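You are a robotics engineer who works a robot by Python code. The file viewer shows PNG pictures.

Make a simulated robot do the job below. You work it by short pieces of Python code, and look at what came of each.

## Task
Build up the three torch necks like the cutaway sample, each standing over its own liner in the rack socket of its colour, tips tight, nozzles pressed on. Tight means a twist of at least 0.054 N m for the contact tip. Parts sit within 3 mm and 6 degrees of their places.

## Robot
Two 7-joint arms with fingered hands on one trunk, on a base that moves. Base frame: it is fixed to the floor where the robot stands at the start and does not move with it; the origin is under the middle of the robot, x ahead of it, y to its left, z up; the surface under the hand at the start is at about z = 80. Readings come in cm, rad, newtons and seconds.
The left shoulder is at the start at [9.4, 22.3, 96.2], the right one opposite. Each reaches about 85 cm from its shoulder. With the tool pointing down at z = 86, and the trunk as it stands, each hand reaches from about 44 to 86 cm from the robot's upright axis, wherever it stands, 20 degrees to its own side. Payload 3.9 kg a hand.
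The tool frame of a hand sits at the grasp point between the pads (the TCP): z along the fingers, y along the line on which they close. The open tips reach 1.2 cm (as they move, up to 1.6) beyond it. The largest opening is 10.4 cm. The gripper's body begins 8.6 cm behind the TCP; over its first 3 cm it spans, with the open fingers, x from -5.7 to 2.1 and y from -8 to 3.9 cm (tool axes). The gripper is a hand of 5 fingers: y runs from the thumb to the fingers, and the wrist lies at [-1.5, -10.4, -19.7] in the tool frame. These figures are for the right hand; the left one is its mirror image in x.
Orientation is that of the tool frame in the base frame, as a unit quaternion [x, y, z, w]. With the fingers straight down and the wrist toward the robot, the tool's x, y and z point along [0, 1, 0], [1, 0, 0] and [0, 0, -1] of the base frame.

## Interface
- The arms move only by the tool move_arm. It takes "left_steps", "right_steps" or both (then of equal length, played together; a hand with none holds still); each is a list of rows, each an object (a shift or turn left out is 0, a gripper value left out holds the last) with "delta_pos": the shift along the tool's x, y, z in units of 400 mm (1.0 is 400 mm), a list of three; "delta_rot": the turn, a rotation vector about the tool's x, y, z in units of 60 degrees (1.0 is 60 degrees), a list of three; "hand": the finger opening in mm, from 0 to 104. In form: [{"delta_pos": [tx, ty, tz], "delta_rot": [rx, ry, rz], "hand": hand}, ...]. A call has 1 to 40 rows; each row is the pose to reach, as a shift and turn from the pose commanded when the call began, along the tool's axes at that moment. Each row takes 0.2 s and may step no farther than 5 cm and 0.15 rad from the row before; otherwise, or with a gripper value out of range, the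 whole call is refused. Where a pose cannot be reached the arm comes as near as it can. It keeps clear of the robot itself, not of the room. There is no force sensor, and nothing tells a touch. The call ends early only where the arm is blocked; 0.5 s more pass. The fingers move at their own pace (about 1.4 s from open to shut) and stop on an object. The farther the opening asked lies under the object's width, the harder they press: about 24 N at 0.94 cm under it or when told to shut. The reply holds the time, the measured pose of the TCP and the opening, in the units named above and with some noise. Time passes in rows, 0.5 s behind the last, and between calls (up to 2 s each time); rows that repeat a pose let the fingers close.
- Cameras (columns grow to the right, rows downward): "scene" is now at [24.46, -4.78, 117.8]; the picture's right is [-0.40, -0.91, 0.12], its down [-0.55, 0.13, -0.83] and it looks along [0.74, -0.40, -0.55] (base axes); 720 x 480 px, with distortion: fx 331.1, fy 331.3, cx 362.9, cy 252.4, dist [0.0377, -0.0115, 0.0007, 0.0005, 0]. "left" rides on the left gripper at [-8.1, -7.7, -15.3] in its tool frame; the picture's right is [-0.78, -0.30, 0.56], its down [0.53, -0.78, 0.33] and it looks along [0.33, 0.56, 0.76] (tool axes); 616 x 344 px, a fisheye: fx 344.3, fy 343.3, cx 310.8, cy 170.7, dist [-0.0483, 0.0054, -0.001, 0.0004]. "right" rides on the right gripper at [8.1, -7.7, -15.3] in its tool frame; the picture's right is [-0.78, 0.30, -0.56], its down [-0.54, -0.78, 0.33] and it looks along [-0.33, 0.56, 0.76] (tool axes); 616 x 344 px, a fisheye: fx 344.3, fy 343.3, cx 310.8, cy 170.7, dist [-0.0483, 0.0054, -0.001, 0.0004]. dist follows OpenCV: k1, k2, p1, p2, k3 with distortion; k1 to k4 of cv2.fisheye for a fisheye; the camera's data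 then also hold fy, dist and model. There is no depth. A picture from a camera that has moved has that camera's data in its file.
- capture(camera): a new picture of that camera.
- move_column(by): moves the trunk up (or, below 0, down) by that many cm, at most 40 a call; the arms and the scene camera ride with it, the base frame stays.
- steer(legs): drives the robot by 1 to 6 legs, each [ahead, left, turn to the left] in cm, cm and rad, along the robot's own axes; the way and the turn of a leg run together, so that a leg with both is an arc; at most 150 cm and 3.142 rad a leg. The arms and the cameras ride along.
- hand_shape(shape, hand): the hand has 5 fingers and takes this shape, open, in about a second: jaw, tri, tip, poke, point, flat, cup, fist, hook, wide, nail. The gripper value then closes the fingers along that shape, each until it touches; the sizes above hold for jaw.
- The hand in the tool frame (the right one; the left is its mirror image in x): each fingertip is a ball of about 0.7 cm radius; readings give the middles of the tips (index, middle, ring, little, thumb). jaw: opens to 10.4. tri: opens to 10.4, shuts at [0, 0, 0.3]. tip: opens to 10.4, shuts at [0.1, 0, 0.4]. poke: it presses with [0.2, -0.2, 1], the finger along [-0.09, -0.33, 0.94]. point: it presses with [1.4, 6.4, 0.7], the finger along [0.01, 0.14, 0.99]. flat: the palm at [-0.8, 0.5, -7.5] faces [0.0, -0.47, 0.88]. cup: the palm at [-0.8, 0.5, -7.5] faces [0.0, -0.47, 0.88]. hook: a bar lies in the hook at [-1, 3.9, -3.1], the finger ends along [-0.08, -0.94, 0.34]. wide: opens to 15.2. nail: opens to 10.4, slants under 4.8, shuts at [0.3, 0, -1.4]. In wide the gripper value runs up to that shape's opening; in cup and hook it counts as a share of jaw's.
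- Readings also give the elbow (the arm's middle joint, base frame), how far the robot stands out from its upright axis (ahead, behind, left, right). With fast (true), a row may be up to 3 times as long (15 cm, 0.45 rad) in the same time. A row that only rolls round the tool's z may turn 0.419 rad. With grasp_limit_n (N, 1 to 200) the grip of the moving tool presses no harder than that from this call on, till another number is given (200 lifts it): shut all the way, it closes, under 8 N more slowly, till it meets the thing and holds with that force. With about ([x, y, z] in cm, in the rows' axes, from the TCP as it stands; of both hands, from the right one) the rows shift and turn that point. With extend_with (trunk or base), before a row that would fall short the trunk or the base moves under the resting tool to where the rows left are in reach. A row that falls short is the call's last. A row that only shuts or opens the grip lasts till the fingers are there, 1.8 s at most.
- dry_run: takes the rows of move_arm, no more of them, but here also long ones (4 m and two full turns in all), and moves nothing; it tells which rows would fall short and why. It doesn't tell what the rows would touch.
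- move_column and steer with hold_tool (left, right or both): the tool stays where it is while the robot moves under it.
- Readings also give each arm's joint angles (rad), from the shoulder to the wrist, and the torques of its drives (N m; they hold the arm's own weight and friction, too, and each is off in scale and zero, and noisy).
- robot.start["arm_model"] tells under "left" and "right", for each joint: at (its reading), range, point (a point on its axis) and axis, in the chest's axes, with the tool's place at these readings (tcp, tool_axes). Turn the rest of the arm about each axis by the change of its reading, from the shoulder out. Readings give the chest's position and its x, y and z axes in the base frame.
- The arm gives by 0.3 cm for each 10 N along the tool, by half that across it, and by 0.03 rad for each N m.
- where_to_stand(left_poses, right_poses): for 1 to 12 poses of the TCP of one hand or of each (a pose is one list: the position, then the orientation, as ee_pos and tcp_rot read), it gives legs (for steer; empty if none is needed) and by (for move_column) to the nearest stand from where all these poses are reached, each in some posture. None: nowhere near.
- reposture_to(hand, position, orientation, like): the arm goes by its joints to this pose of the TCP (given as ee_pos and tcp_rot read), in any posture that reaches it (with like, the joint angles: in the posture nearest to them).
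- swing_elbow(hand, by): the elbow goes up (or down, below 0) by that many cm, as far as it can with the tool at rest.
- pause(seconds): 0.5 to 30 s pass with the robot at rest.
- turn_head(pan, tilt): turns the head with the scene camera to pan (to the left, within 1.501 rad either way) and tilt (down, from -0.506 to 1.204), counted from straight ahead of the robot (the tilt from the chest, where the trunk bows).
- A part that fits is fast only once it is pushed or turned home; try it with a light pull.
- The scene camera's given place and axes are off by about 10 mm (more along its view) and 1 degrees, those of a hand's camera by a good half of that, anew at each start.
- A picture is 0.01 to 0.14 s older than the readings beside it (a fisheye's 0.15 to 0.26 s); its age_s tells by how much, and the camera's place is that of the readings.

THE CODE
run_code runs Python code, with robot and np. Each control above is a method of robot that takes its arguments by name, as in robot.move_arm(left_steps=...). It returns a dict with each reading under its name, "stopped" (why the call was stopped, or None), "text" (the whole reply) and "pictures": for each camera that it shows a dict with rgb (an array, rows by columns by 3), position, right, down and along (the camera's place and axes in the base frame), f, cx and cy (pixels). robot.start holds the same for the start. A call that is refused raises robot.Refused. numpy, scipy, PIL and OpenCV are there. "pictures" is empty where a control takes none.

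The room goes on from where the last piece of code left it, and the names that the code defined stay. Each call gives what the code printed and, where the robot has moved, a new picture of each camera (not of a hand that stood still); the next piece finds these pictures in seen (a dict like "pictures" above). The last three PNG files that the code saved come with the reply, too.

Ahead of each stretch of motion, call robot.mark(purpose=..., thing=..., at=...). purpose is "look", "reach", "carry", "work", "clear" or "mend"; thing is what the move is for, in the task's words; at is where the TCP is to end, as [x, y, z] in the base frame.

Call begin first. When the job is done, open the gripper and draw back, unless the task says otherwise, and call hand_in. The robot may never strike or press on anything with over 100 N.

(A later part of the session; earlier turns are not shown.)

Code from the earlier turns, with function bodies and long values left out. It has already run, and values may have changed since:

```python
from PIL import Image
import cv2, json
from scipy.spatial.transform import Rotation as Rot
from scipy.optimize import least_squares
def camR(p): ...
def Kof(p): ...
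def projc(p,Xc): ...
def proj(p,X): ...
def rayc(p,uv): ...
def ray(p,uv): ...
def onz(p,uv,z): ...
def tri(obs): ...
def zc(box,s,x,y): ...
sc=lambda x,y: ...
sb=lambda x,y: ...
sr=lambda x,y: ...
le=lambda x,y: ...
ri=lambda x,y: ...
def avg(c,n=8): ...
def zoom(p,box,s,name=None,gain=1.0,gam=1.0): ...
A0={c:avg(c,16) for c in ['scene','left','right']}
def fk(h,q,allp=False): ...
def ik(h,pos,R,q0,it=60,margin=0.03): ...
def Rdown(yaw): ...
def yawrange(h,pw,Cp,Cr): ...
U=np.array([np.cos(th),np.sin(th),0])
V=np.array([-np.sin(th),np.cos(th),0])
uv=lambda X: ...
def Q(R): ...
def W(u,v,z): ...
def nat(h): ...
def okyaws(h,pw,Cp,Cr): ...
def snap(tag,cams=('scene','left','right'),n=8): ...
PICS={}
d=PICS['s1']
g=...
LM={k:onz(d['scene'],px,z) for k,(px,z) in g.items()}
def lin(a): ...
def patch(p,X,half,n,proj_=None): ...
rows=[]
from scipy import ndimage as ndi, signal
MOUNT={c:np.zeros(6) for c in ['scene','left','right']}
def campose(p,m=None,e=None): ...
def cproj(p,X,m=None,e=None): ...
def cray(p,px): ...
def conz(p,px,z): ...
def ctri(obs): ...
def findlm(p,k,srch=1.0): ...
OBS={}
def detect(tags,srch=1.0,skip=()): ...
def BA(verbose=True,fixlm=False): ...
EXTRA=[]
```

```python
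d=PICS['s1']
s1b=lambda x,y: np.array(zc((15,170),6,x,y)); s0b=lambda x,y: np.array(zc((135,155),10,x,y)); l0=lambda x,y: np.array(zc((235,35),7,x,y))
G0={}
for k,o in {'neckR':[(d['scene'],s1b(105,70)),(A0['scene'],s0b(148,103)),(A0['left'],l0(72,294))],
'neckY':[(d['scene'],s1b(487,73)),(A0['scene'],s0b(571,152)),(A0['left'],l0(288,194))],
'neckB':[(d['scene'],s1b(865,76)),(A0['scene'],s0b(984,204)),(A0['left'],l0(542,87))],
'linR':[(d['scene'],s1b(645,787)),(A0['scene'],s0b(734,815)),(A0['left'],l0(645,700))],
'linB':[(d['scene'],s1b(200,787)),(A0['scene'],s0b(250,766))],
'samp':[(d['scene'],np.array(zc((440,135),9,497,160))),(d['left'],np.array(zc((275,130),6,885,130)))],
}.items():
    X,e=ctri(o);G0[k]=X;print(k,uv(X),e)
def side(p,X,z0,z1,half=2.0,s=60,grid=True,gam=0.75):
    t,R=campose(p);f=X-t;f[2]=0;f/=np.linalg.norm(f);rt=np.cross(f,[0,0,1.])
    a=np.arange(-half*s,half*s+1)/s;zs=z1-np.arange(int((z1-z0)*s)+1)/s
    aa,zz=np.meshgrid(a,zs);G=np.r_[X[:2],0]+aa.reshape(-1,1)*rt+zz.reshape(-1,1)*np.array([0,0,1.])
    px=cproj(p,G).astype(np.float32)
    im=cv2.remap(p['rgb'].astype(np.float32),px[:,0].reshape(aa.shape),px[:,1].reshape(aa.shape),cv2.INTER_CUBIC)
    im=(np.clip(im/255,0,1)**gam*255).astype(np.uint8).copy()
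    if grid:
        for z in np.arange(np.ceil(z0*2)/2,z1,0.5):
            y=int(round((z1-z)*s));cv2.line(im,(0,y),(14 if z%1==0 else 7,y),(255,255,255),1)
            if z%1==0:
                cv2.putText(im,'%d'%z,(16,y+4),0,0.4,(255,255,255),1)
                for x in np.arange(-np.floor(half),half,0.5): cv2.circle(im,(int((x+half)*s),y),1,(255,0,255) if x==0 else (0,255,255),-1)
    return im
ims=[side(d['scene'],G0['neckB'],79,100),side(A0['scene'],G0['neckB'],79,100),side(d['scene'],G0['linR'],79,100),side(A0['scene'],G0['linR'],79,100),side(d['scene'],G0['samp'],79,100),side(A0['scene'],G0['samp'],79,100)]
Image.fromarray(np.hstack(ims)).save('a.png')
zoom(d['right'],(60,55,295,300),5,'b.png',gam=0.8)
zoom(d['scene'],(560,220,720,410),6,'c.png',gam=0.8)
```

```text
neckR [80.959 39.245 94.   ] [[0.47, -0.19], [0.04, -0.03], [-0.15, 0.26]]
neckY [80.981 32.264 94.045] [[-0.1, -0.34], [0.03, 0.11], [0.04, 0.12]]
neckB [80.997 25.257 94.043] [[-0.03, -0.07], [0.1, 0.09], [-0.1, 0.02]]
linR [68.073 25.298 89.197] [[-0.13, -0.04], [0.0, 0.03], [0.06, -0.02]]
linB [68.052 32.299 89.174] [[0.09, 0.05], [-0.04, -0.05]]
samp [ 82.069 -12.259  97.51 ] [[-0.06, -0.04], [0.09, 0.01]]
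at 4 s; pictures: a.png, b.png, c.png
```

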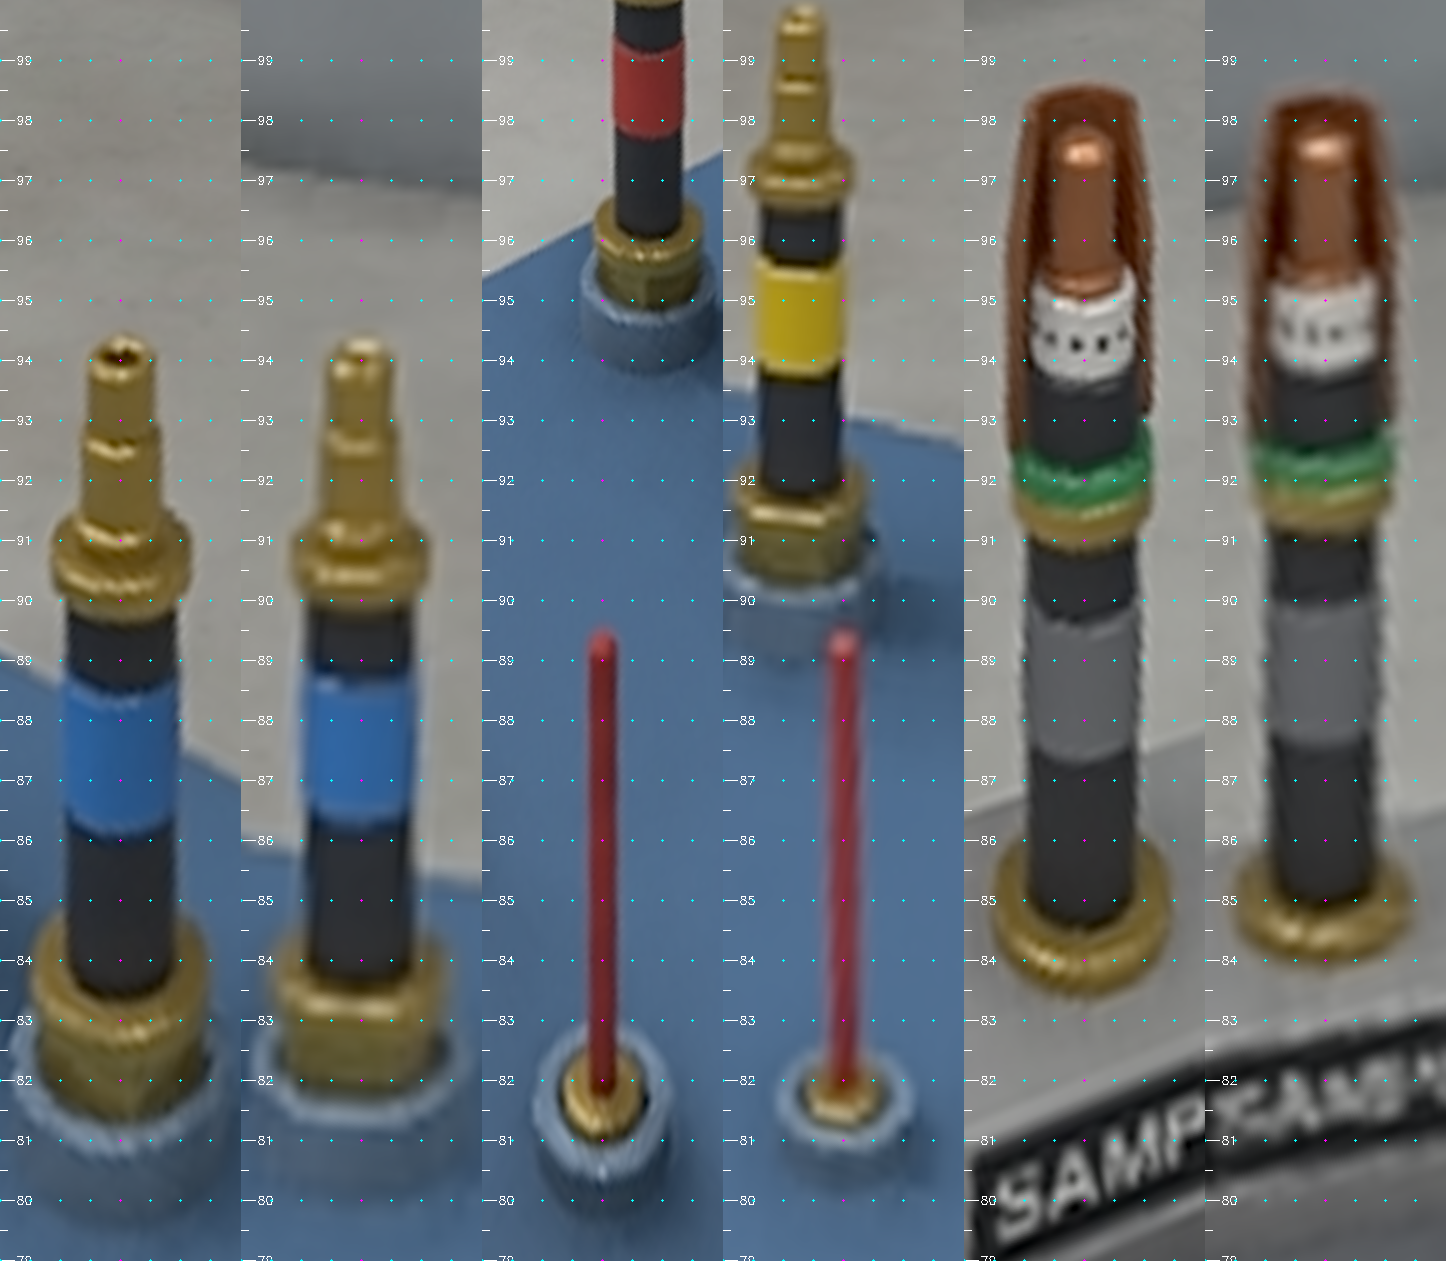

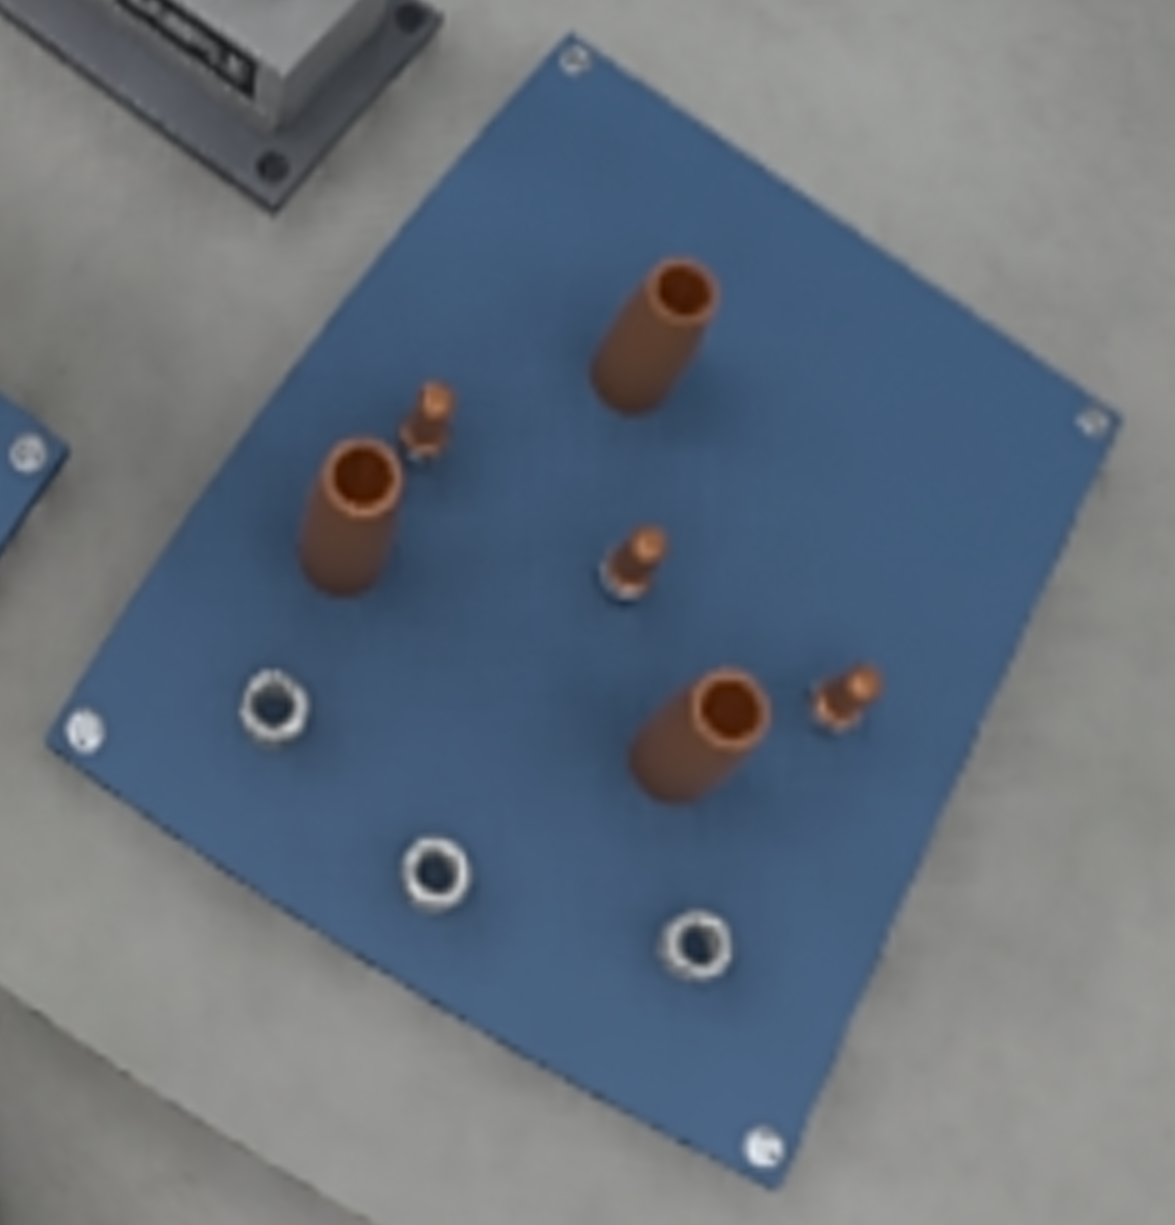

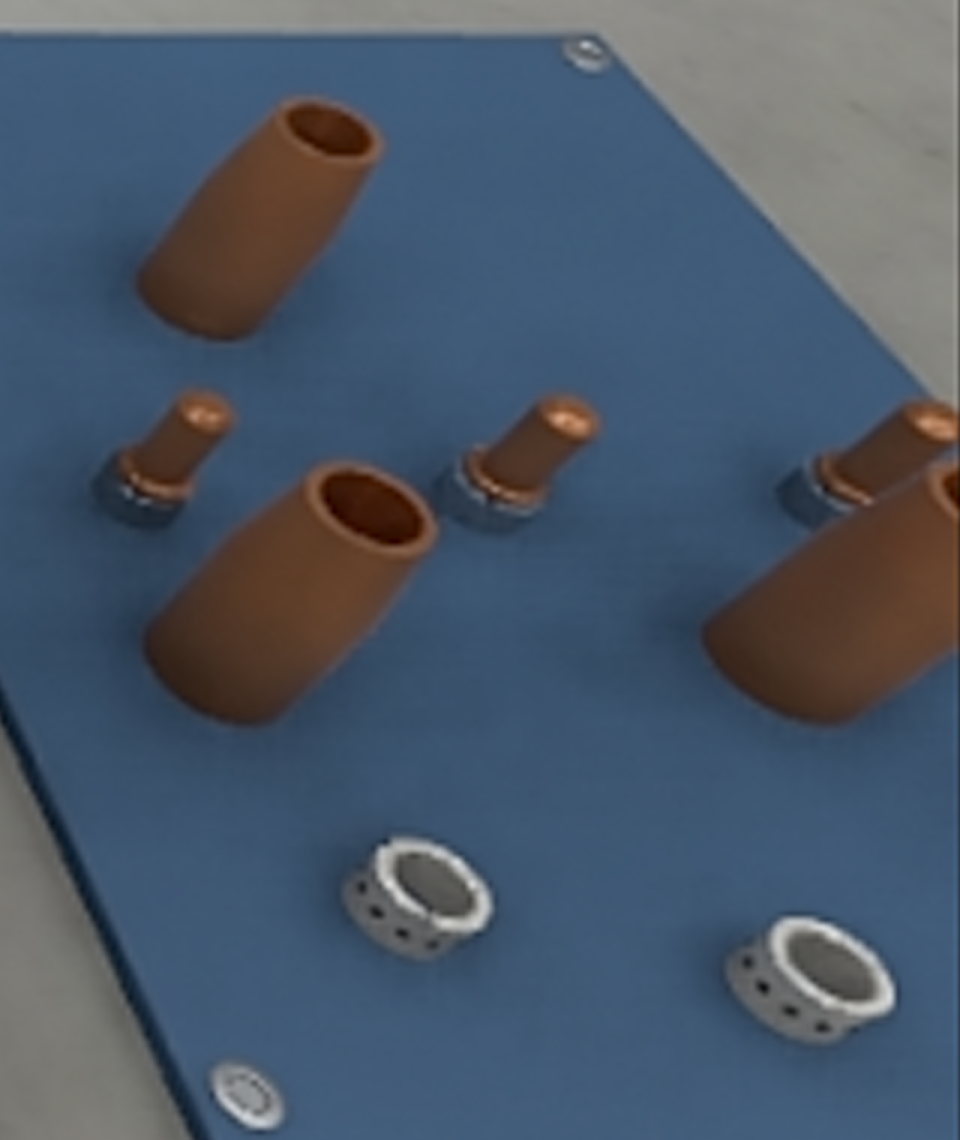

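```python
import itertools
q=np.array([0.6,0.7,-0.3,1.6,0.8,-1.3,0.2]);pr,Rr_=fk('right',q)
for s in itertools.product([1,-1],repeat=7):
    pl,Rl=fk('left',q*np.array(s))
    if np.linalg.norm(pl*[1,-1,1]-pr)<2: print(s,pl,pr); SG=np.array(s)
def nat(h):
    q=np.array([0.6,0.7,-0.3,1.6,0.8,-1.3,0.0])
    return q if h=='right' else q*SG
for dz,pit in [(5,0.3),(10,0.3),(10,0.15),(15,0.15),(20,0.15),(20,0.0)]:
    d_=24
    Cr2=Rot.from_euler('y',pit).as_matrix();Cp2=np.array([6,2,97.4+dz])
    print('dz',dz,'pitch',pit)
    print('  ',*[nm+' '+okyaws(h,np.array(pw,float),Cp2,Cr2) for nm,h,pw in [('tipB','right',(82-d_,12,97)),('tipY','right',(82-d_,-4,97)),('dif','right',(64-d_,-30,82)),('ins','right',(64-d_,-3,82))]])
    print('  ',*[nm+' '+okyaws(h,np.array(pw,float),Cp2,Cr2) for nm,h,pw in [('seal','left',(64-d_,3,82)),('neckR','left',(82-d_,40,92)),('sockY','left',(82-d_,-4,95)),('sockYhi','left',(82-d_,-4,105))]])
```

```text
(1, 1, 1, 1, 1, 1, 1) [ 58.093  32.394 -28.128] [ 58.05  -32.151 -27.99 ]
(1, 1, 1, 1, 1, 1, -1) [ 58.01   33.876 -28.472] [ 58.05  -32.151 -27.99 ]
dz 5 pitch 0.3
   tipB ...###|#|######## tipY ######|#|######## dif ##....|.|######## ins ######|#|..######
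   seal ....##|#|######## neckR ######|#|######## sockY ..####|#|######## sockYhi ..####|#|########
dz 10 pitch 0.3
   tipB ..####|#|######## tipY ######|#|######## dif ##....|.|######## ins ......|#|########
   seal ......|.|######## neckR ######|#|######## sockY .#####|#|######## sockYhi ..####|#|########
dz 10 pitch 0.15
   tipB ..####|#|######## tipY .#####|#|######## dif ##....|.|######## ins ......|#|########
   seal ......|.|######## neckR ######|#|######## sockY .#####|#|######## sockYhi ..####|#|########
dz 15 pitch 0.15
   tipB ..####|#|######## tipY ....##|#|######## dif ###...|#|######## ins ....##|#|########
   seal ....##|#|######## neckR ######|#|######## sockY .###.#|#|######## sockYhi ..####|#|########
dz 20 pitch 0.15
   tipB ..##..|#|######## tipY .....#|#|######## dif ######|#|######## ins ...###|#|########
   seal ...###|#|######## neckR ######|#|######## sockY .##..#|#|######## sockYhi .#####|#|########
dz 20 pitch 0.0
   tipB ..##.#|#|######## tipY .....#|#|######## dif ######|#|######## ins ...###|#|########
   seal ...###|#|######## neckR ######|#|######## sockY .##..#|#|######## sockYhi .#####|#|########
at 4 s; pictures: none, as the robot has not moved
```

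```python
robot.mark(purpose='reach',thing='liners (working height and pinch)',at=[65.7,-34.9,110.6])
last=robot.move_column(by=16,hold_tool='both'); print(last['text'])
d=snap('s2')
last=robot.hand_shape(shape='tip',hand='left'); print(last['text'])
d=snap('s3')
for c in d: print(c,d[c]['position'],d[c]['along'])
```

```text
time_s: 6.6
left_ee_pos: [65.66, -34.91, 110.47]
left_tcp_rot: [0.835, 0.55, -0.001, -0.002]
left_width: 10.38
left_shape: jaw
left_fingertips: [[-0.57, 5.77, 0.28], [1.05, 5.86, 0.44], [2.87, 6.03, 0.02], [4.31, 5.74, -1.88], [0.07, -5.81, 0.17]]
left_joint angles: [1.84, 0.063, -1.311, 1.491, 1.108, -1.745, 1.33]
left_joint torques: [15.33, 1.27, 6.67, -1.61, -0.85, 0.24, -0.11]
left_elbow: [64.03, -1.23, 121.22]
right_ee_pos: [41.14, -60.73, 110.03]
right_tcp_rot: [0.836, 0.549, 0.001, -0.001]
right_width: 10.38
right_shape: jaw
right_fingertips: [[0.61, 5.82, 0.27], [-1.1, 5.92, 0.38], [-2.81, 5.94, 0.04], [-4.32, 5.6, -1.91], [-0.01, -5.91, 0.17]]
right_joint angles: [0.536, 1.408, 0.211, 2.087, 1.45, -1.682, 0.478]
right_joint torques: [6.64, 11.42, 5.45, 0.16, -0.38, 0.83, 0.02]
right_elbow: [7.32, -60.38, 110.92]
trunk travel left (down, up): [-26.0, 13.1]
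robot x, y, heading: [22.84, -7.65, -0.409]
stands out: [57.5, 38.9, 28.5, 62.0]
chest position: [22.08, -7.58, 114.46]
chest axes: [[0.916, -0.3959, -0.0643], [0.3969, 0.9179, 0.0024], [0.0581, -0.0277, 0.9979]]
head pan, tilt: [0.002, 0.499]
time_s: 7.5
left_ee_pos: [65.68, -34.88, 110.59]
left_tcp_rot: [0.835, 0.55, 0.0, -0.002]
left_width: 10.35
left_shape: tip
left_fingertips: [[-0.07, 5.84, 0.27], [1.0, -0.43, -4.27], [2.53, -0.7, -5.02], [3.69, -0.87, -5.44], [0.07, -5.81, 0.17]]
left_joint angles: [1.841, 0.061, -1.309, 1.491, 1.11, -1.747, 1.33]
left_joint torques: [15.2, 1.22, 6.4, -1.22, -0.84, 0.33, -0.1]
left_elbow: [64.06, -0.88, 121.54]
right_ee_pos: [41.12, -60.72, 110.07]
right_tcp_rot: [0.836, 0.549, 0.001, -0.001]
right_width: 10.38
right_shape: jaw
right_fingertips: [[0.61, 5.82, 0.27], [-1.1, 5.92, 0.38], [-2.81, 5.94, 0.04], [-4.32, 5.6, -1.91], [-0.01, -5.91, 0.17]]
right_joint angles: [0.538, 1.41, 0.211, 2.086, 1.45, -1.681, 0.478]
right_joint torques: [6.18, 11.32, 5.71, 0.43, -0.47, 0.74, 0.02]
right_elbow: [7.32, -60.38, 110.92]
trunk travel left (down, up): [-26.0, 13.1]
robot x, y, heading: [22.84, -7.65, -0.409]
stands out: [56.5, 38.9, 28.5, 62.0]
chest position: [22.06, -7.57, 114.46]
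chest axes: [[0.916, -0.396, -0.0641], [0.3969, 0.9179, 0.0023], [0.0579, -0.0276, 0.9979]]
head pan, tilt: [0.002, 0.499]
scene [ 34.75 -13.17 136.84] [ 0.777 -0.334 -0.533]
left [ 55.47 -39.49 125.79] [ 0.641  0.087 -0.762]
right [ 37.28 -50.3  125.41] [ 0.376 -0.526 -0.763]
at 8 s; pictures: scene
```

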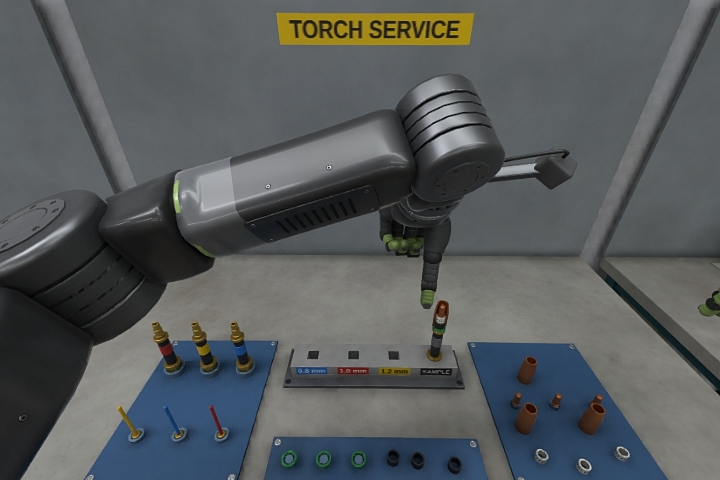

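```python
detect(['s2','s3'],0.6);BA()
def toolpose(p,h):
    rd=p['rd'];return np.array(rd[h+'_ee_pos']),Rot.from_quat(rd[h+'_tcp_rot']).as_matrix()
for t in PICS:
    for h in ('left','right'):
        p=PICS[t][h];tp,tR=toolpose(p,h);print(t,h,tR.T@(p['position']-tp),(tR.T@camR(p)).T.ravel())
def draw(p,box,s,curves=(),pts=(),name=None,gam=0.8):
    im=zoom(p,box,s,gam=gam).copy()
    f=lambda px:((np.asarray(px)-np.array(box[:2])+0.5)*s-0.5)
    for cv,col in curves:
        cv2.polylines(im,[np.round(f(cv)*16).astype(np.int32)],False,col,1,cv2.LINE_AA,4)
    for pp,col in pts:
        for q in np.atleast_2d(f(pp)):
            if np.isfinite(q).all(): cv2.circle(im,tuple(np.round(q*16).astype(int).tolist()),20,col,-1,cv2.LINE_AA,4)
    if name: Image.fromarray(im).save(name)
    return im
def ballcurve(p,X,r):
    t,R=campose(p);n=X-t;n/=np.linalg.norm(n);a=np.cross(n,[0,0,1.]);a/=np.linalg.norm(a);b=np.cross(n,a)
    th_=np.linspace(0,2*np.pi,40)[:,None];return cproj(p,X+r*(np.cos(th_)*a+np.sin(th_)*b))
def tipsov(p,h):
    tp,tR=toolpose(p,h);return [(ballcurve(p,tp+tR@np.array(f),0.7),(255,0,255)) for f in p['rd'][h+'_fingertips']]
p=PICS['s3']['left'];draw(p,(150,80,420,344),4,tipsov(p,'left'),name='a.png')
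p=PICS['s3']['right'];draw(p,(220,80,460,344),4,tipsov(p,'right'),name='b.png')
p=PICS['s1']['scene'];a=draw(p,(410,0,570,90),6,tipsov(p,'left'));p=PICS['s0']['scene'];b=draw(p,(140,60,300,190),6,tipsov(p,'left'));Image.fromarray(np.vstack([a,b])).save('c.png')
```

```text
s0 scene n 14 rms 0.07 err [-0.01 -0.09  0.01] [-0.   0.1 -0.5] []
s0 left n 10 rms 0.13 err [-0.03 -0.12  0.  ] [-0.9 -0.6 -1.5] []
s0 right n 11 rms 0.14 err [-0.03 -0.08  0.02] [ 0.3 -1.2 -0.1] []
s1 scene n 16 rms 0.12 err [-0.01 -0.   -0.01] [ 0.4  0.5 -0.3] []
s1 left n 8 rms 0.05 err [ 0.01 -0.01  0.01] [ 0.2 -0.4  0.4] []
s1 right n 7 rms 0.05 err [-0.02 -0.01 -0.02] [-0.6  1.9 -1.1] []
s2 scene n 11 rms 0.08 err [-0.    0.    0.01] [-0.3 -0.1 -0. ] []
s2 left n 8 rms 0.06 err [-0.    0.02 -0.01] [0.6 0.6 0.3] []
s2 right n 7 rms 0.04 err [0.01 0.01 0.  ] [ 0.4 -0.5 -0.2] []
s3 scene n 11 rms 0.08 err [ 0.01 -0.   -0.  ] [-0.3 -0.2 -0. ] []
s3 left n 8 rms 0.04 err [ 0.01 -0.01 -0.01] [ 0.3 -0.2  0.3] []
s3 right n 7 rms 0.05 err [ 0.  0. -0.] [-0.2  0.2  0.1] []
scene [ 0.245 -0.359 -0.116] [-0.243  0.117 -0.351] sd [0.223 0.255 0.26 ]
left [0.013 0.037 0.604] [-0.08  -0.183 -0.18 ] sd [0.263 0.245 0.274]
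right [-0.059  0.041 -0.264] [-0.315  0.481 -0.012] sd [0.233 0.247 0.278]
base [-0.01  -0.072 -0.001]
LTfr [61.907 21.644 81.057] [0.307 0.249 0.294]
RTfl [ 61.97  -22.194  81.053] [0.244 0.216 0.293]
sockB [81.991 11.768 84.632] [0.329 0.257 0.306]
sockR [82.003  3.765 84.635] [0.315 0.248 0.305]
sockY [82.023 -4.217 84.629] [0.305 0.243 0.304]
seal0 [64.015 13.212 82.001] [0.29  0.234 0.296]
seal1 [64.038  7.823 81.999] [0.279 0.227 0.296]
seal2 [64.05   2.42  82.001] [0.27  0.221 0.296]
s0 left [ -8.108  -7.602 -15.261] [-0.777 -0.294  0.557  0.533 -0.778  0.333  0.336  0.555  0.761]
s0 right [  8.008  -7.766 -15.199] [-0.777  0.296 -0.556 -0.536 -0.775  0.335 -0.331  0.558  0.761]
s1 left [ -8.256  -7.566 -15.103] [-0.777 -0.295  0.555  0.534 -0.777  0.335  0.333  0.557  0.761]
s1 right [  8.079  -7.597 -15.413] [-0.775  0.298 -0.558 -0.536 -0.776  0.331 -0.335  0.556  0.761]
s2 left [ -8.213  -7.572 -15.221] [-0.776 -0.296  0.557  0.536 -0.775  0.334  0.333  0.558  0.76 ]
s2 right [  8.082  -7.664 -15.313] [-0.775  0.298 -0.558 -0.536 -0.778  0.329 -0.336  0.554  0.762]
s3 left [ -8.233  -7.611 -15.193] [-0.777 -0.297  0.556  0.536 -0.775  0.335  0.331  0.558  0.761]
s3 right [  8.078  -7.673 -15.313] [-0.775  0.297 -0.558 -0.536 -0.778  0.33  -0.336  0.554  0.762]
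at 8 s; pictures: a.png, b.png, c.png
```

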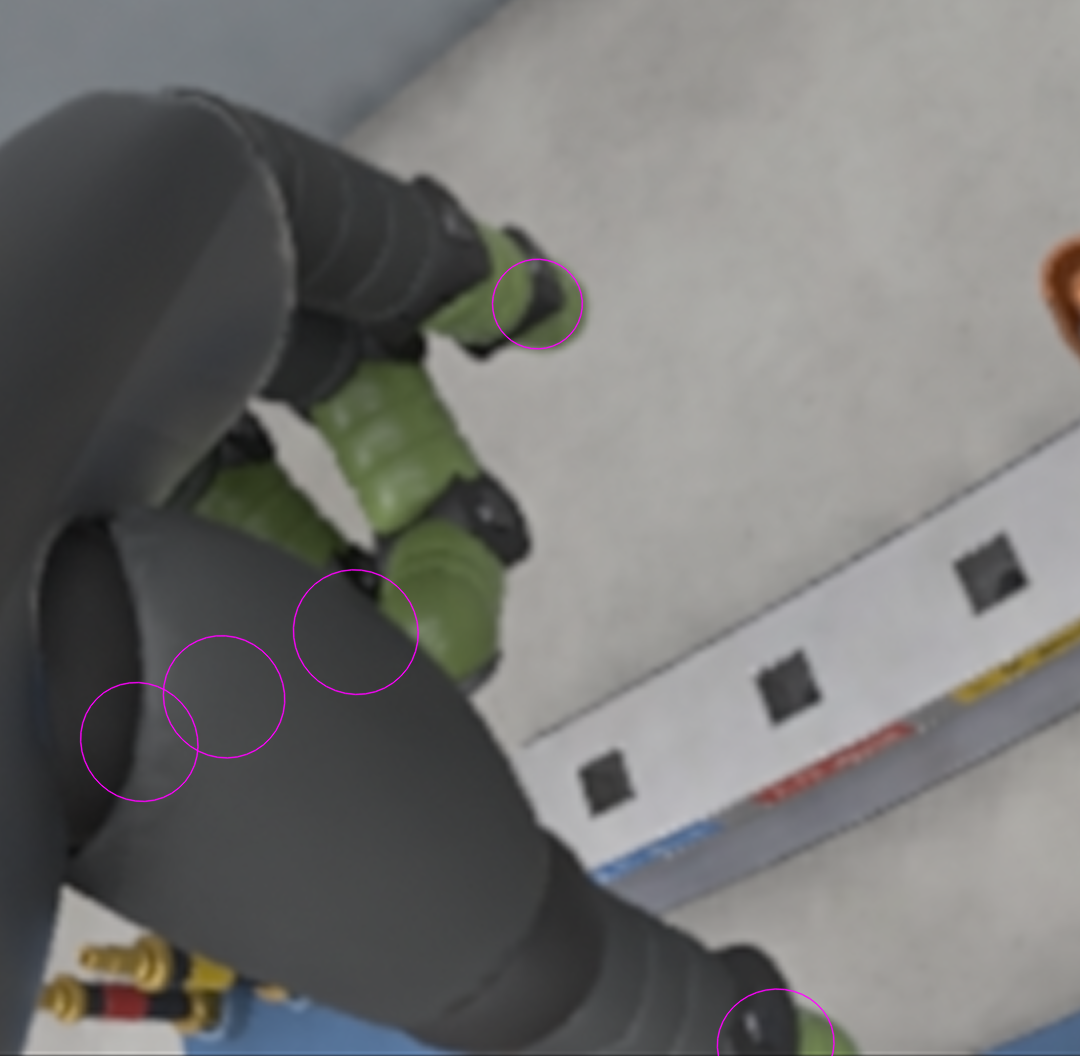

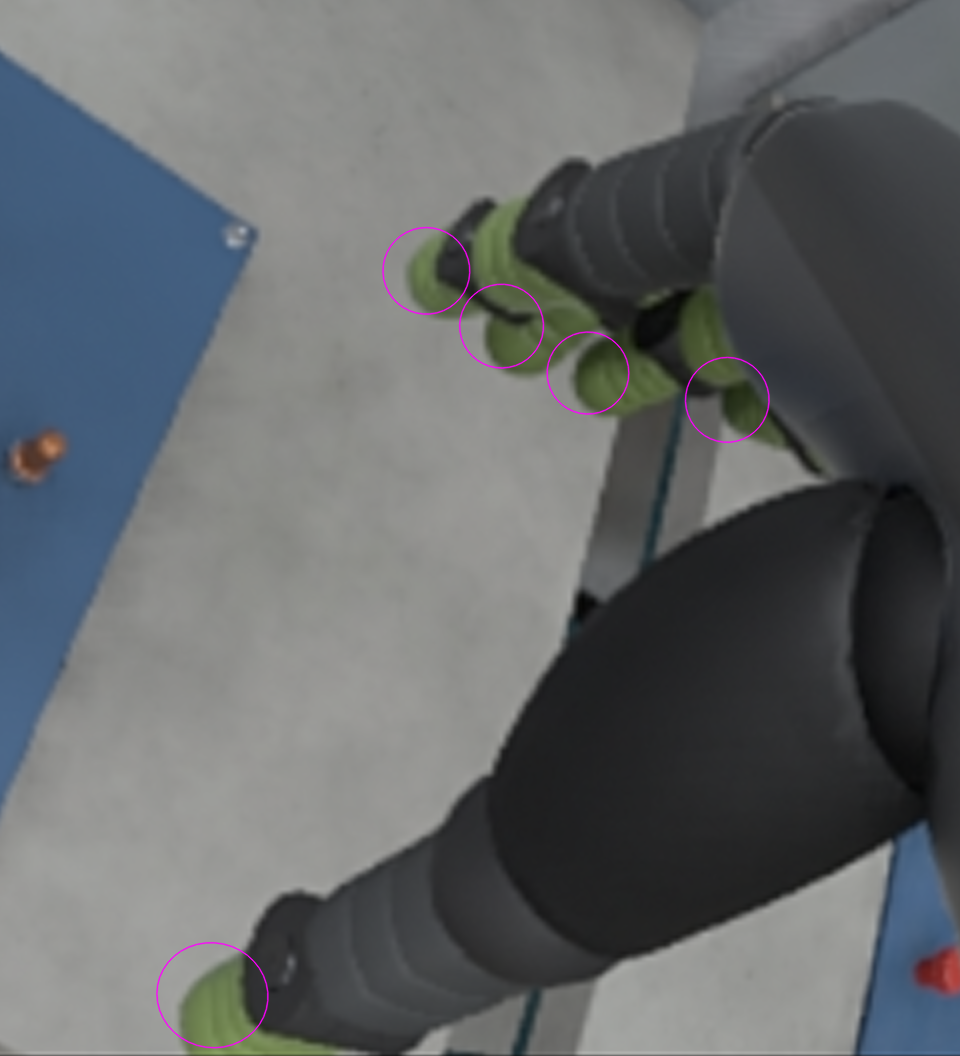

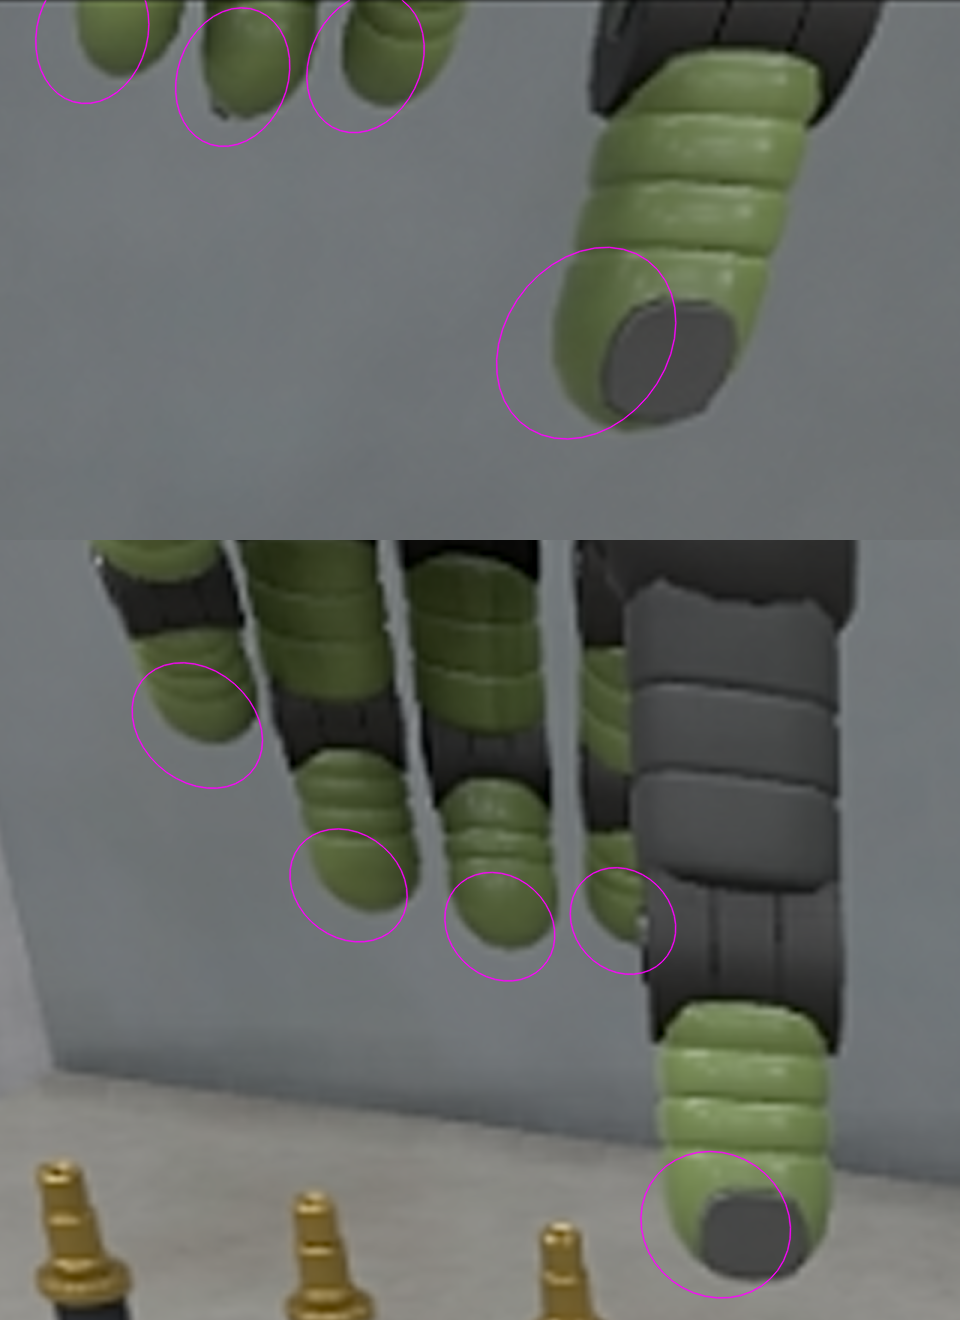

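```python
NOM={'left':(np.array([-8.1,-7.7,-15.3]),None),'right':(np.array([8.1,-7.7,-15.3]),None)}
def nommount():
    Ts=[];Rs=[]
    for t in PICS:
        for h in('left','right'):
            if h not in PICS[t]: continue
            p=PICS[t][h];tp,tR=toolpose(p,h);a=tR.T@(p['position']-tp);R=tR.T@camR(p)
            if h=='left': a=a*[-1,1,1];R=np.diag([-1,1,1])@R@np.diag([-1,1,1])
            Ts.append(a);Rs.append(R)
    a=np.mean(Ts,0);R=Rot.from_matrix(Rs).mean().as_matrix();print('mount',a,np.std(Ts,0),len(Ts))
    NOM['right']=(a,R);NOM['left']=(a*[-1,1,1],np.diag([-1,1,1])@R@np.diag([-1,1,1]))
nommount()
def tool_of(p,useerr=True):
    # tool pose from the hand camera's own data
    a,Rm=NOM[p['cam']];t,R=campose(p,np.zeros(6),None if useerr else np.zeros(6));tR=R@Rm.T;return t-tR@a,tR
def tipedge(p,tp,tR,f,off=(0,0),span=75,dirt=(0,0,1.)):
    X=tp+tR@np.array(f);c=cproj(p,X)[0]+off;dv=cproj(p,X+0.3*tR@np.array(dirt))[0]+off-c;a0=np.arctan2(dv[1],dv[0])
    bc=ballcurve(p,X,0.7);rp=np.linalg.norm(bc-bc.mean(0),axis=1).mean()
    im=p['rgb'].astype(np.float32);out=[]
    for a in a0+np.radians(np.linspace(-span,span,13)):
        s=np.arange(0.3*rp,1.8*rp,0.1);px=(c+s[:,None]*[np.cos(a),np.sin(a)]).astype(np.float32)
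        if px[:,0].min()<1 or px[:,1].min()<1 or px[:,0].max()>im.shape[1]-2 or px[:,1].max()>im.shape[0]-2: continue
        v=cv2.remap(im,px[None,:,0],px[None,:,1],cv2.INTER_CUBIC)[0];gr=v[:,1]-v[:,2]
        if gr.max()<18: continue
        bl=ndi.gaussian_filter1d(v[:,2]-0.3*v[:,1],5,order=1);i=bl.argmax()
        if i<15 or i>len(s)-16 or gr[i-15]<14 or gr[i+15]>14 or v[i+15].mean()<70: continue
        out.append(px[i])
    return np.array(out)
TIPO=[]
for t,c,h,offs in [('s0','scene','left',{0:(2,-5),1:(1,-5),2:(2,-5),3:(1,-6),4:(5,-3)}),('s1','scene','left',{0:(4,-5),1:(3,-5),2:(4,-5),4:(10,-1)}),
   ('s1','left','left',{0:(1,0),1:(1,0),2:(1,0),3:(1,0),4:(4,4)}),('s3','left','left',{0:(1,0)}),('s0','left','left',{0:(1,0),1:(1,0),2:(1,0),3:(1,0),4:(4,4)}),
   ('s1','right','right',{0:(6,1),1:(6,1),2:(6,1),3:(8,1),4:(6,6)}),('s0','scene','right',{0:(0,0)}),('s3','scene','left',{4:(0,0)})]:
    p=PICS[t][c];tp,tR=tool_of(PICS[t][h])
    for i,o in offs.items():
        e=tipedge(p,tp,tR,p['rd'][h+'_fingertips'][i],np.array(o))
        if len(e)>=3: TIPO.append((t,c,h,i,e))
print([(a[:4],len(a[4])) for a in TIPO])
def tipres(M,L,rad=0.7):
    out=[]
    for t,c,h,i,e in TIPO:
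        p=PICS[t][c];tp,tR=tool_of(PICS[t][h]);X=tp+tR@np.array(p['rd'][h+'_fingertips'][i])
        ct,cR=campose(p,M[c]);dd=rayc(p,e)@cR.T;w=X-ct
        out.append((np.linalg.norm(np.cross(dd,w),axis=1)-rad)/(0.06*np.sqrt(len(e)/2)))
    return np.concatenate(out)
EXTRA=[tipres];BA()
def ov(t,c,h): 
    p=PICS[t][c];tp,tR=tool_of(PICS[t][h])
    return [(ballcurve(p,tp+tR@np.array(f),0.7),(255,0,255)) for f in p['rd'][h+'_fingertips']],[(a[4],(255,255,0)) for a in TIPO if a[:3]==(t,c,h)]
draw(PICS['s1']['left'],(150,80,420,344),4,*ov('s1','left','left'),name='a.png')
draw(PICS['s1']['right'],(220,80,460,344),4,*ov('s1','right','right'),name='b.png')
Image.fromarray(np.vstack([draw(PICS['s1']['scene'],(410,0,570,90),6,*ov('s1','scene','left')),draw(PICS['s0']['scene'],(140,60,300,190),6,*ov('s0','scene','left'))])).save('c.png')
```

```text
mount [  8.132  -7.631 -15.252] [0.084 0.063 0.089] 8
[(('s0', 'scene', 'left', 0), 6), (('s0', 'scene', 'left', 1), 13), (('s0', 'scene', 'left', 2), 13), (('s0', 'scene', 'left', 3), 13), (('s0', 'scene', 'left', 4), 4), (('s1', 'scene', 'left', 0), 13), (('s1', 'scene', 'left', 1), 12), (('s1', 'scene', 'left', 2), 13), (('s1', 'scene', 'left', 4), 5), (('s1', 'left', 'left', 0), 13), (('s1', 'left', 'left', 1), 11), (('s1', 'left', 'left', 2), 13), (('s1', 'left', 'left', 3), 6), (('s1', 'left', 'left', 4), 7), (('s3', 'left', 'left', 0), 13), (('s0', 'left', 'left', 0), 13), (('s0', 'left', 'left', 1), 10), (('s0', 'left', 'left', 2), 12), (('s0', 'left', 'left', 3), 3), (('s0', 'left', 'left', 4), 7), (('s1', 'right', 'right', 0), 13), (('s1', 'right', 'right', 1), 11), (('s1', 'right', 'right', 2), 12), (('s1', 'right', 'right', 3), 9), (('s1', 'right', 'right', 4), 8), (('s0', 'scene', 'right', 0), 3), (('s3', 'scene', 'left',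 4), 6)]
s0 scene n 14 rms 0.08 err [-0.04 -0.04  0.01] [ 1.6  0.  -0.2] []
s0 left n 10 rms 0.13 err [-0.05 -0.08  0.02] [-0.8 -1.3 -1. ] []
s0 right n 11 rms 0.14 err [-0.03 -0.07  0.03] [-0.2 -1.8 -0.1] []
s1 scene n 16 rms 0.13 err [ 0.03 -0.06 -0.06] [ 1.4 -0.2 -0.8] []
s1 left n 8 rms 0.04 err [0.   0.01 0.01] [ 0.7 -0.1  0.9] []
s1 right n 7 rms 0.05 err [-0.02 -0.02 -0.01] [-0.9  2.  -1.2] []
s2 scene n 11 rms 0.08 err [-0.    0.01  0.  ] [ 0.5 -0.1  0. ] []
s2 left n 8 rms 0.06 err [-0.01  0.04 -0.  ] [1.  0.9 0.8] []
s2 right n 7 rms 0.03 err [0.   0.   0.01] [ 0.1 -0.4 -0.3] []
s3 scene n 11 rms 0.07 err [ 0.01  0.01 -0.  ] [ 0.5 -0.2 -0. ] []
s3 left n 8 rms 0.04 err [ 0.    0.01 -0.01] [0.7 0.1 0.8] []
s3 right n 7 rms 0.05 err [ 0.   -0.    0.01] [-0.5  0.2 -0. ] []
scene [-0.036 -0.166  0.27 ] [-0.334  0.281 -0.376] sd [0.068 0.056 0.043]
left [ 0.029 -0.03   1.17 ] [-0.135  0.034 -0.029] sd [0.053 0.051 0.066]
right [-0.359  0.056  0.137] [-0.388  0.482  0.074] sd [0.058 0.064 0.078]
base [-0.032 -0.047 -0.   ]
LTfr [62.117 21.852 80.49 ] [0.108 0.081 0.107]
RTfl [ 62.1   -22.099  80.488] [0.065 0.062 0.106]
sockB [82.266 11.924 84.018] [0.108 0.064 0.105]
sockR [82.266  3.901 84.023] [0.097 0.057 0.104]
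sockY [82.269 -4.103 84.021] [0.09  0.055 0.104]
seal0 [64.222 13.405 81.425] [0.095 0.064 0.112]
seal1 [64.236  8.005 81.422] [0.087 0.058 0.111]
seal2 [64.239  2.587 81.424] [0.081 0.055 0.111]
at 8 s; pictures: a.png, b.png, c.png
```

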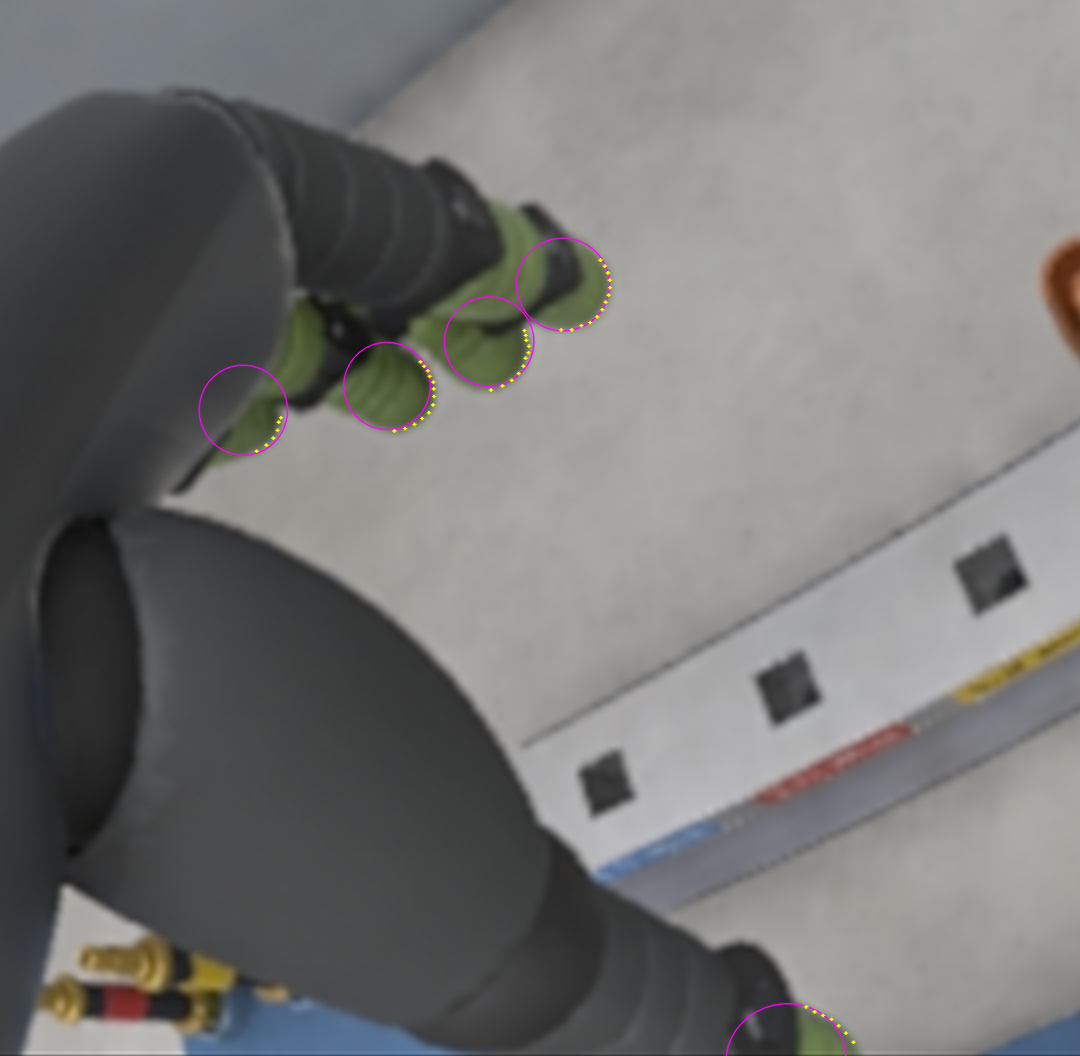

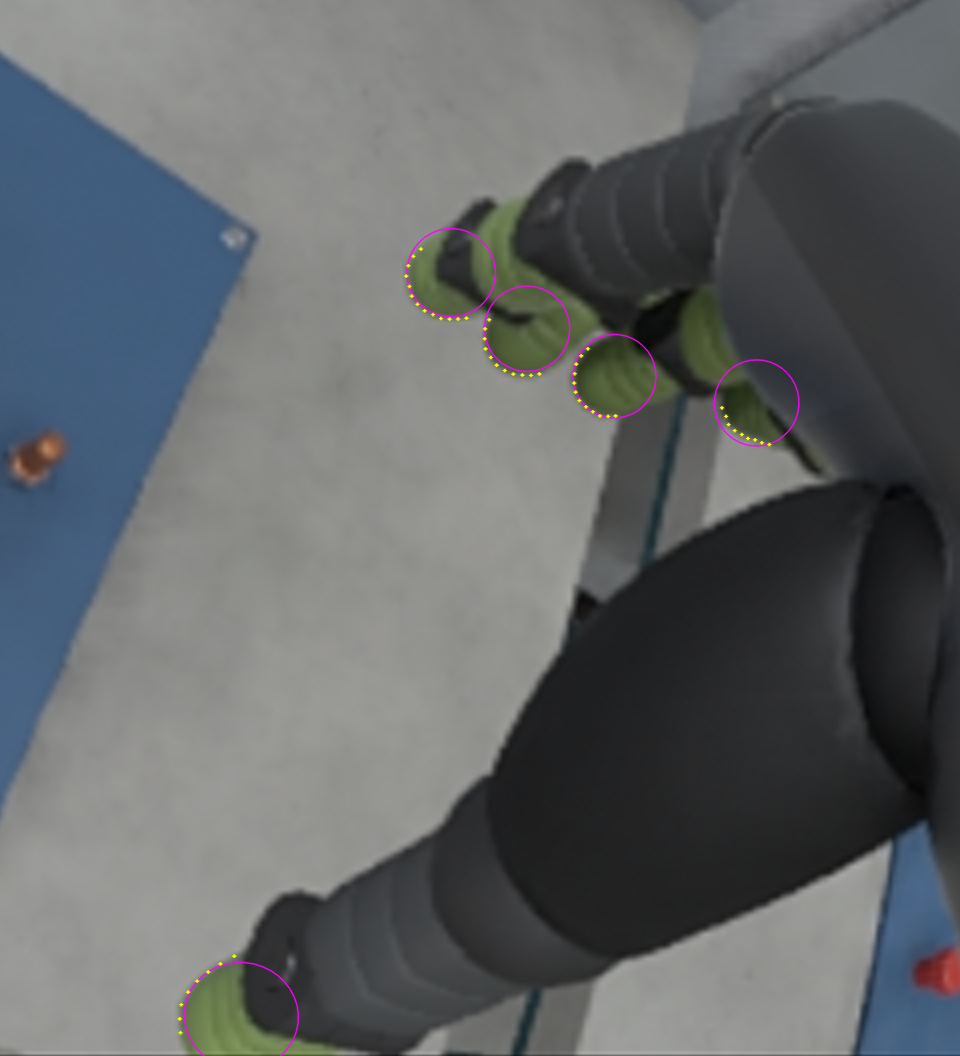

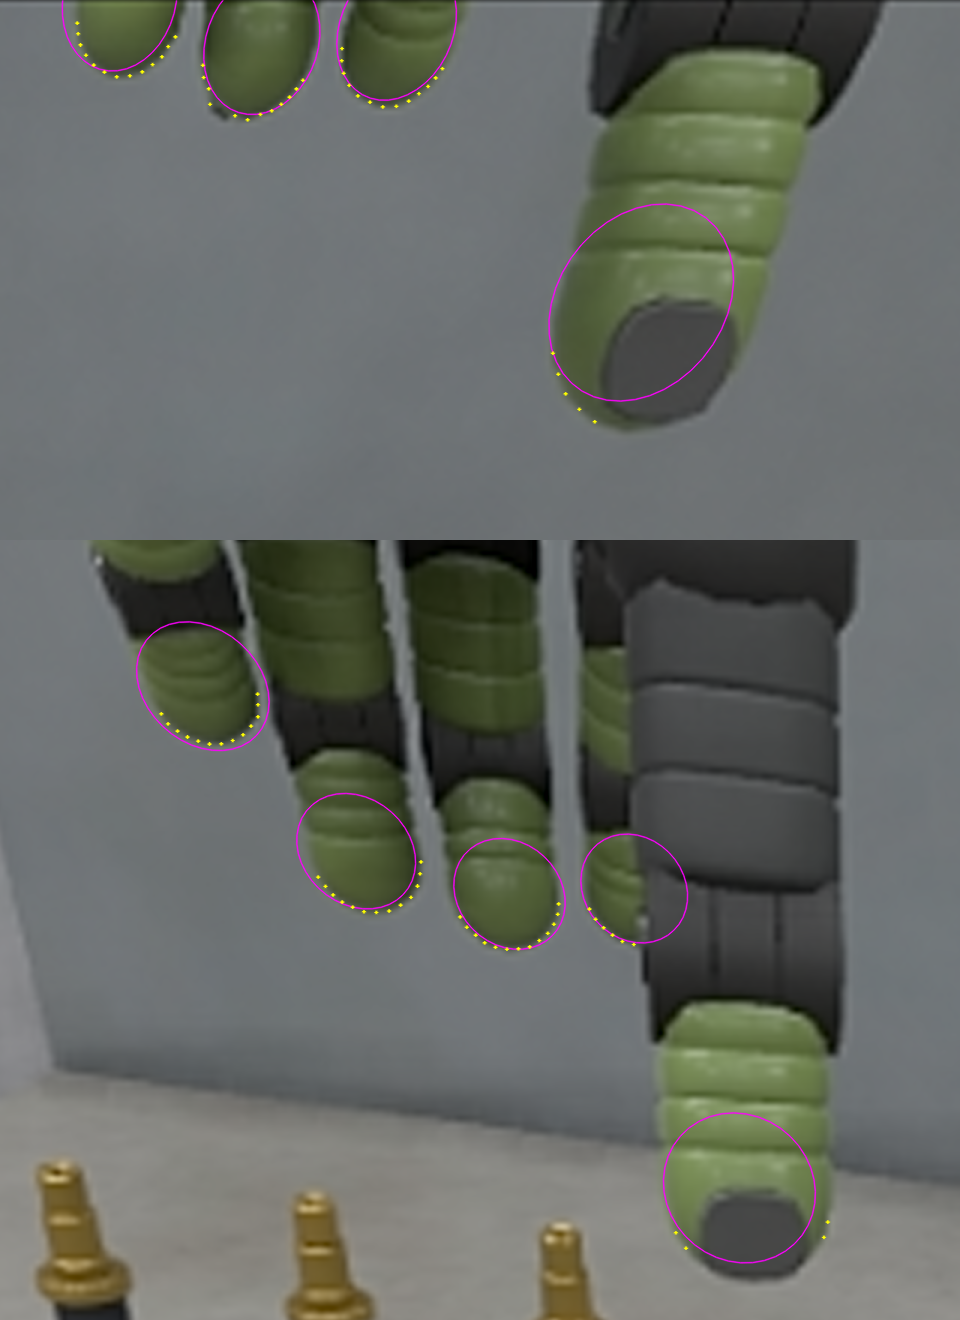

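```python
TR=[0.7,0.7,0.7,0.63,0.8]
def tipres(M,L):
    out=[]
    for t,c,h,i,e in TIPO:
        p=PICS[t][c];tp,tR=tool_of(PICS[t][h]);X=tp+tR@np.array(p['rd'][h+'_fingertips'][i])
        ct,cR=campose(p,M[c]);dd=rayc(p,e)@cR.T;w=X-ct
        out.append((np.linalg.norm(np.cross(dd,w),axis=1)-TR[i])/(0.06*np.sqrt(len(e)/2)))
    return np.concatenate(out)
EXTRA=[tipres];BA(False)
print({c:MOUNT[c][:3] for c in MOUNT},uv(LM['sockR']),uv(LM['LTfr']))
from matplotlib.path import Path as MPath
```

```text
{'scene': array([-0.096, -0.182,  0.31 ]), 'left': array([ 0.067, -0.049,  1.2  ]), 'right': array([-0.404,  0.015,  0.16 ])} [82.391  3.933 83.98 ] [62.239 21.923 80.43 ]
Traceback (most recent call last):
  File "code18", line 12, in <module>
    from matplotlib.path import Path as MPath
ModuleNotFoundError: No module named 'matplotlib'
at 8 s; pictures: none, as the robot has not moved
```

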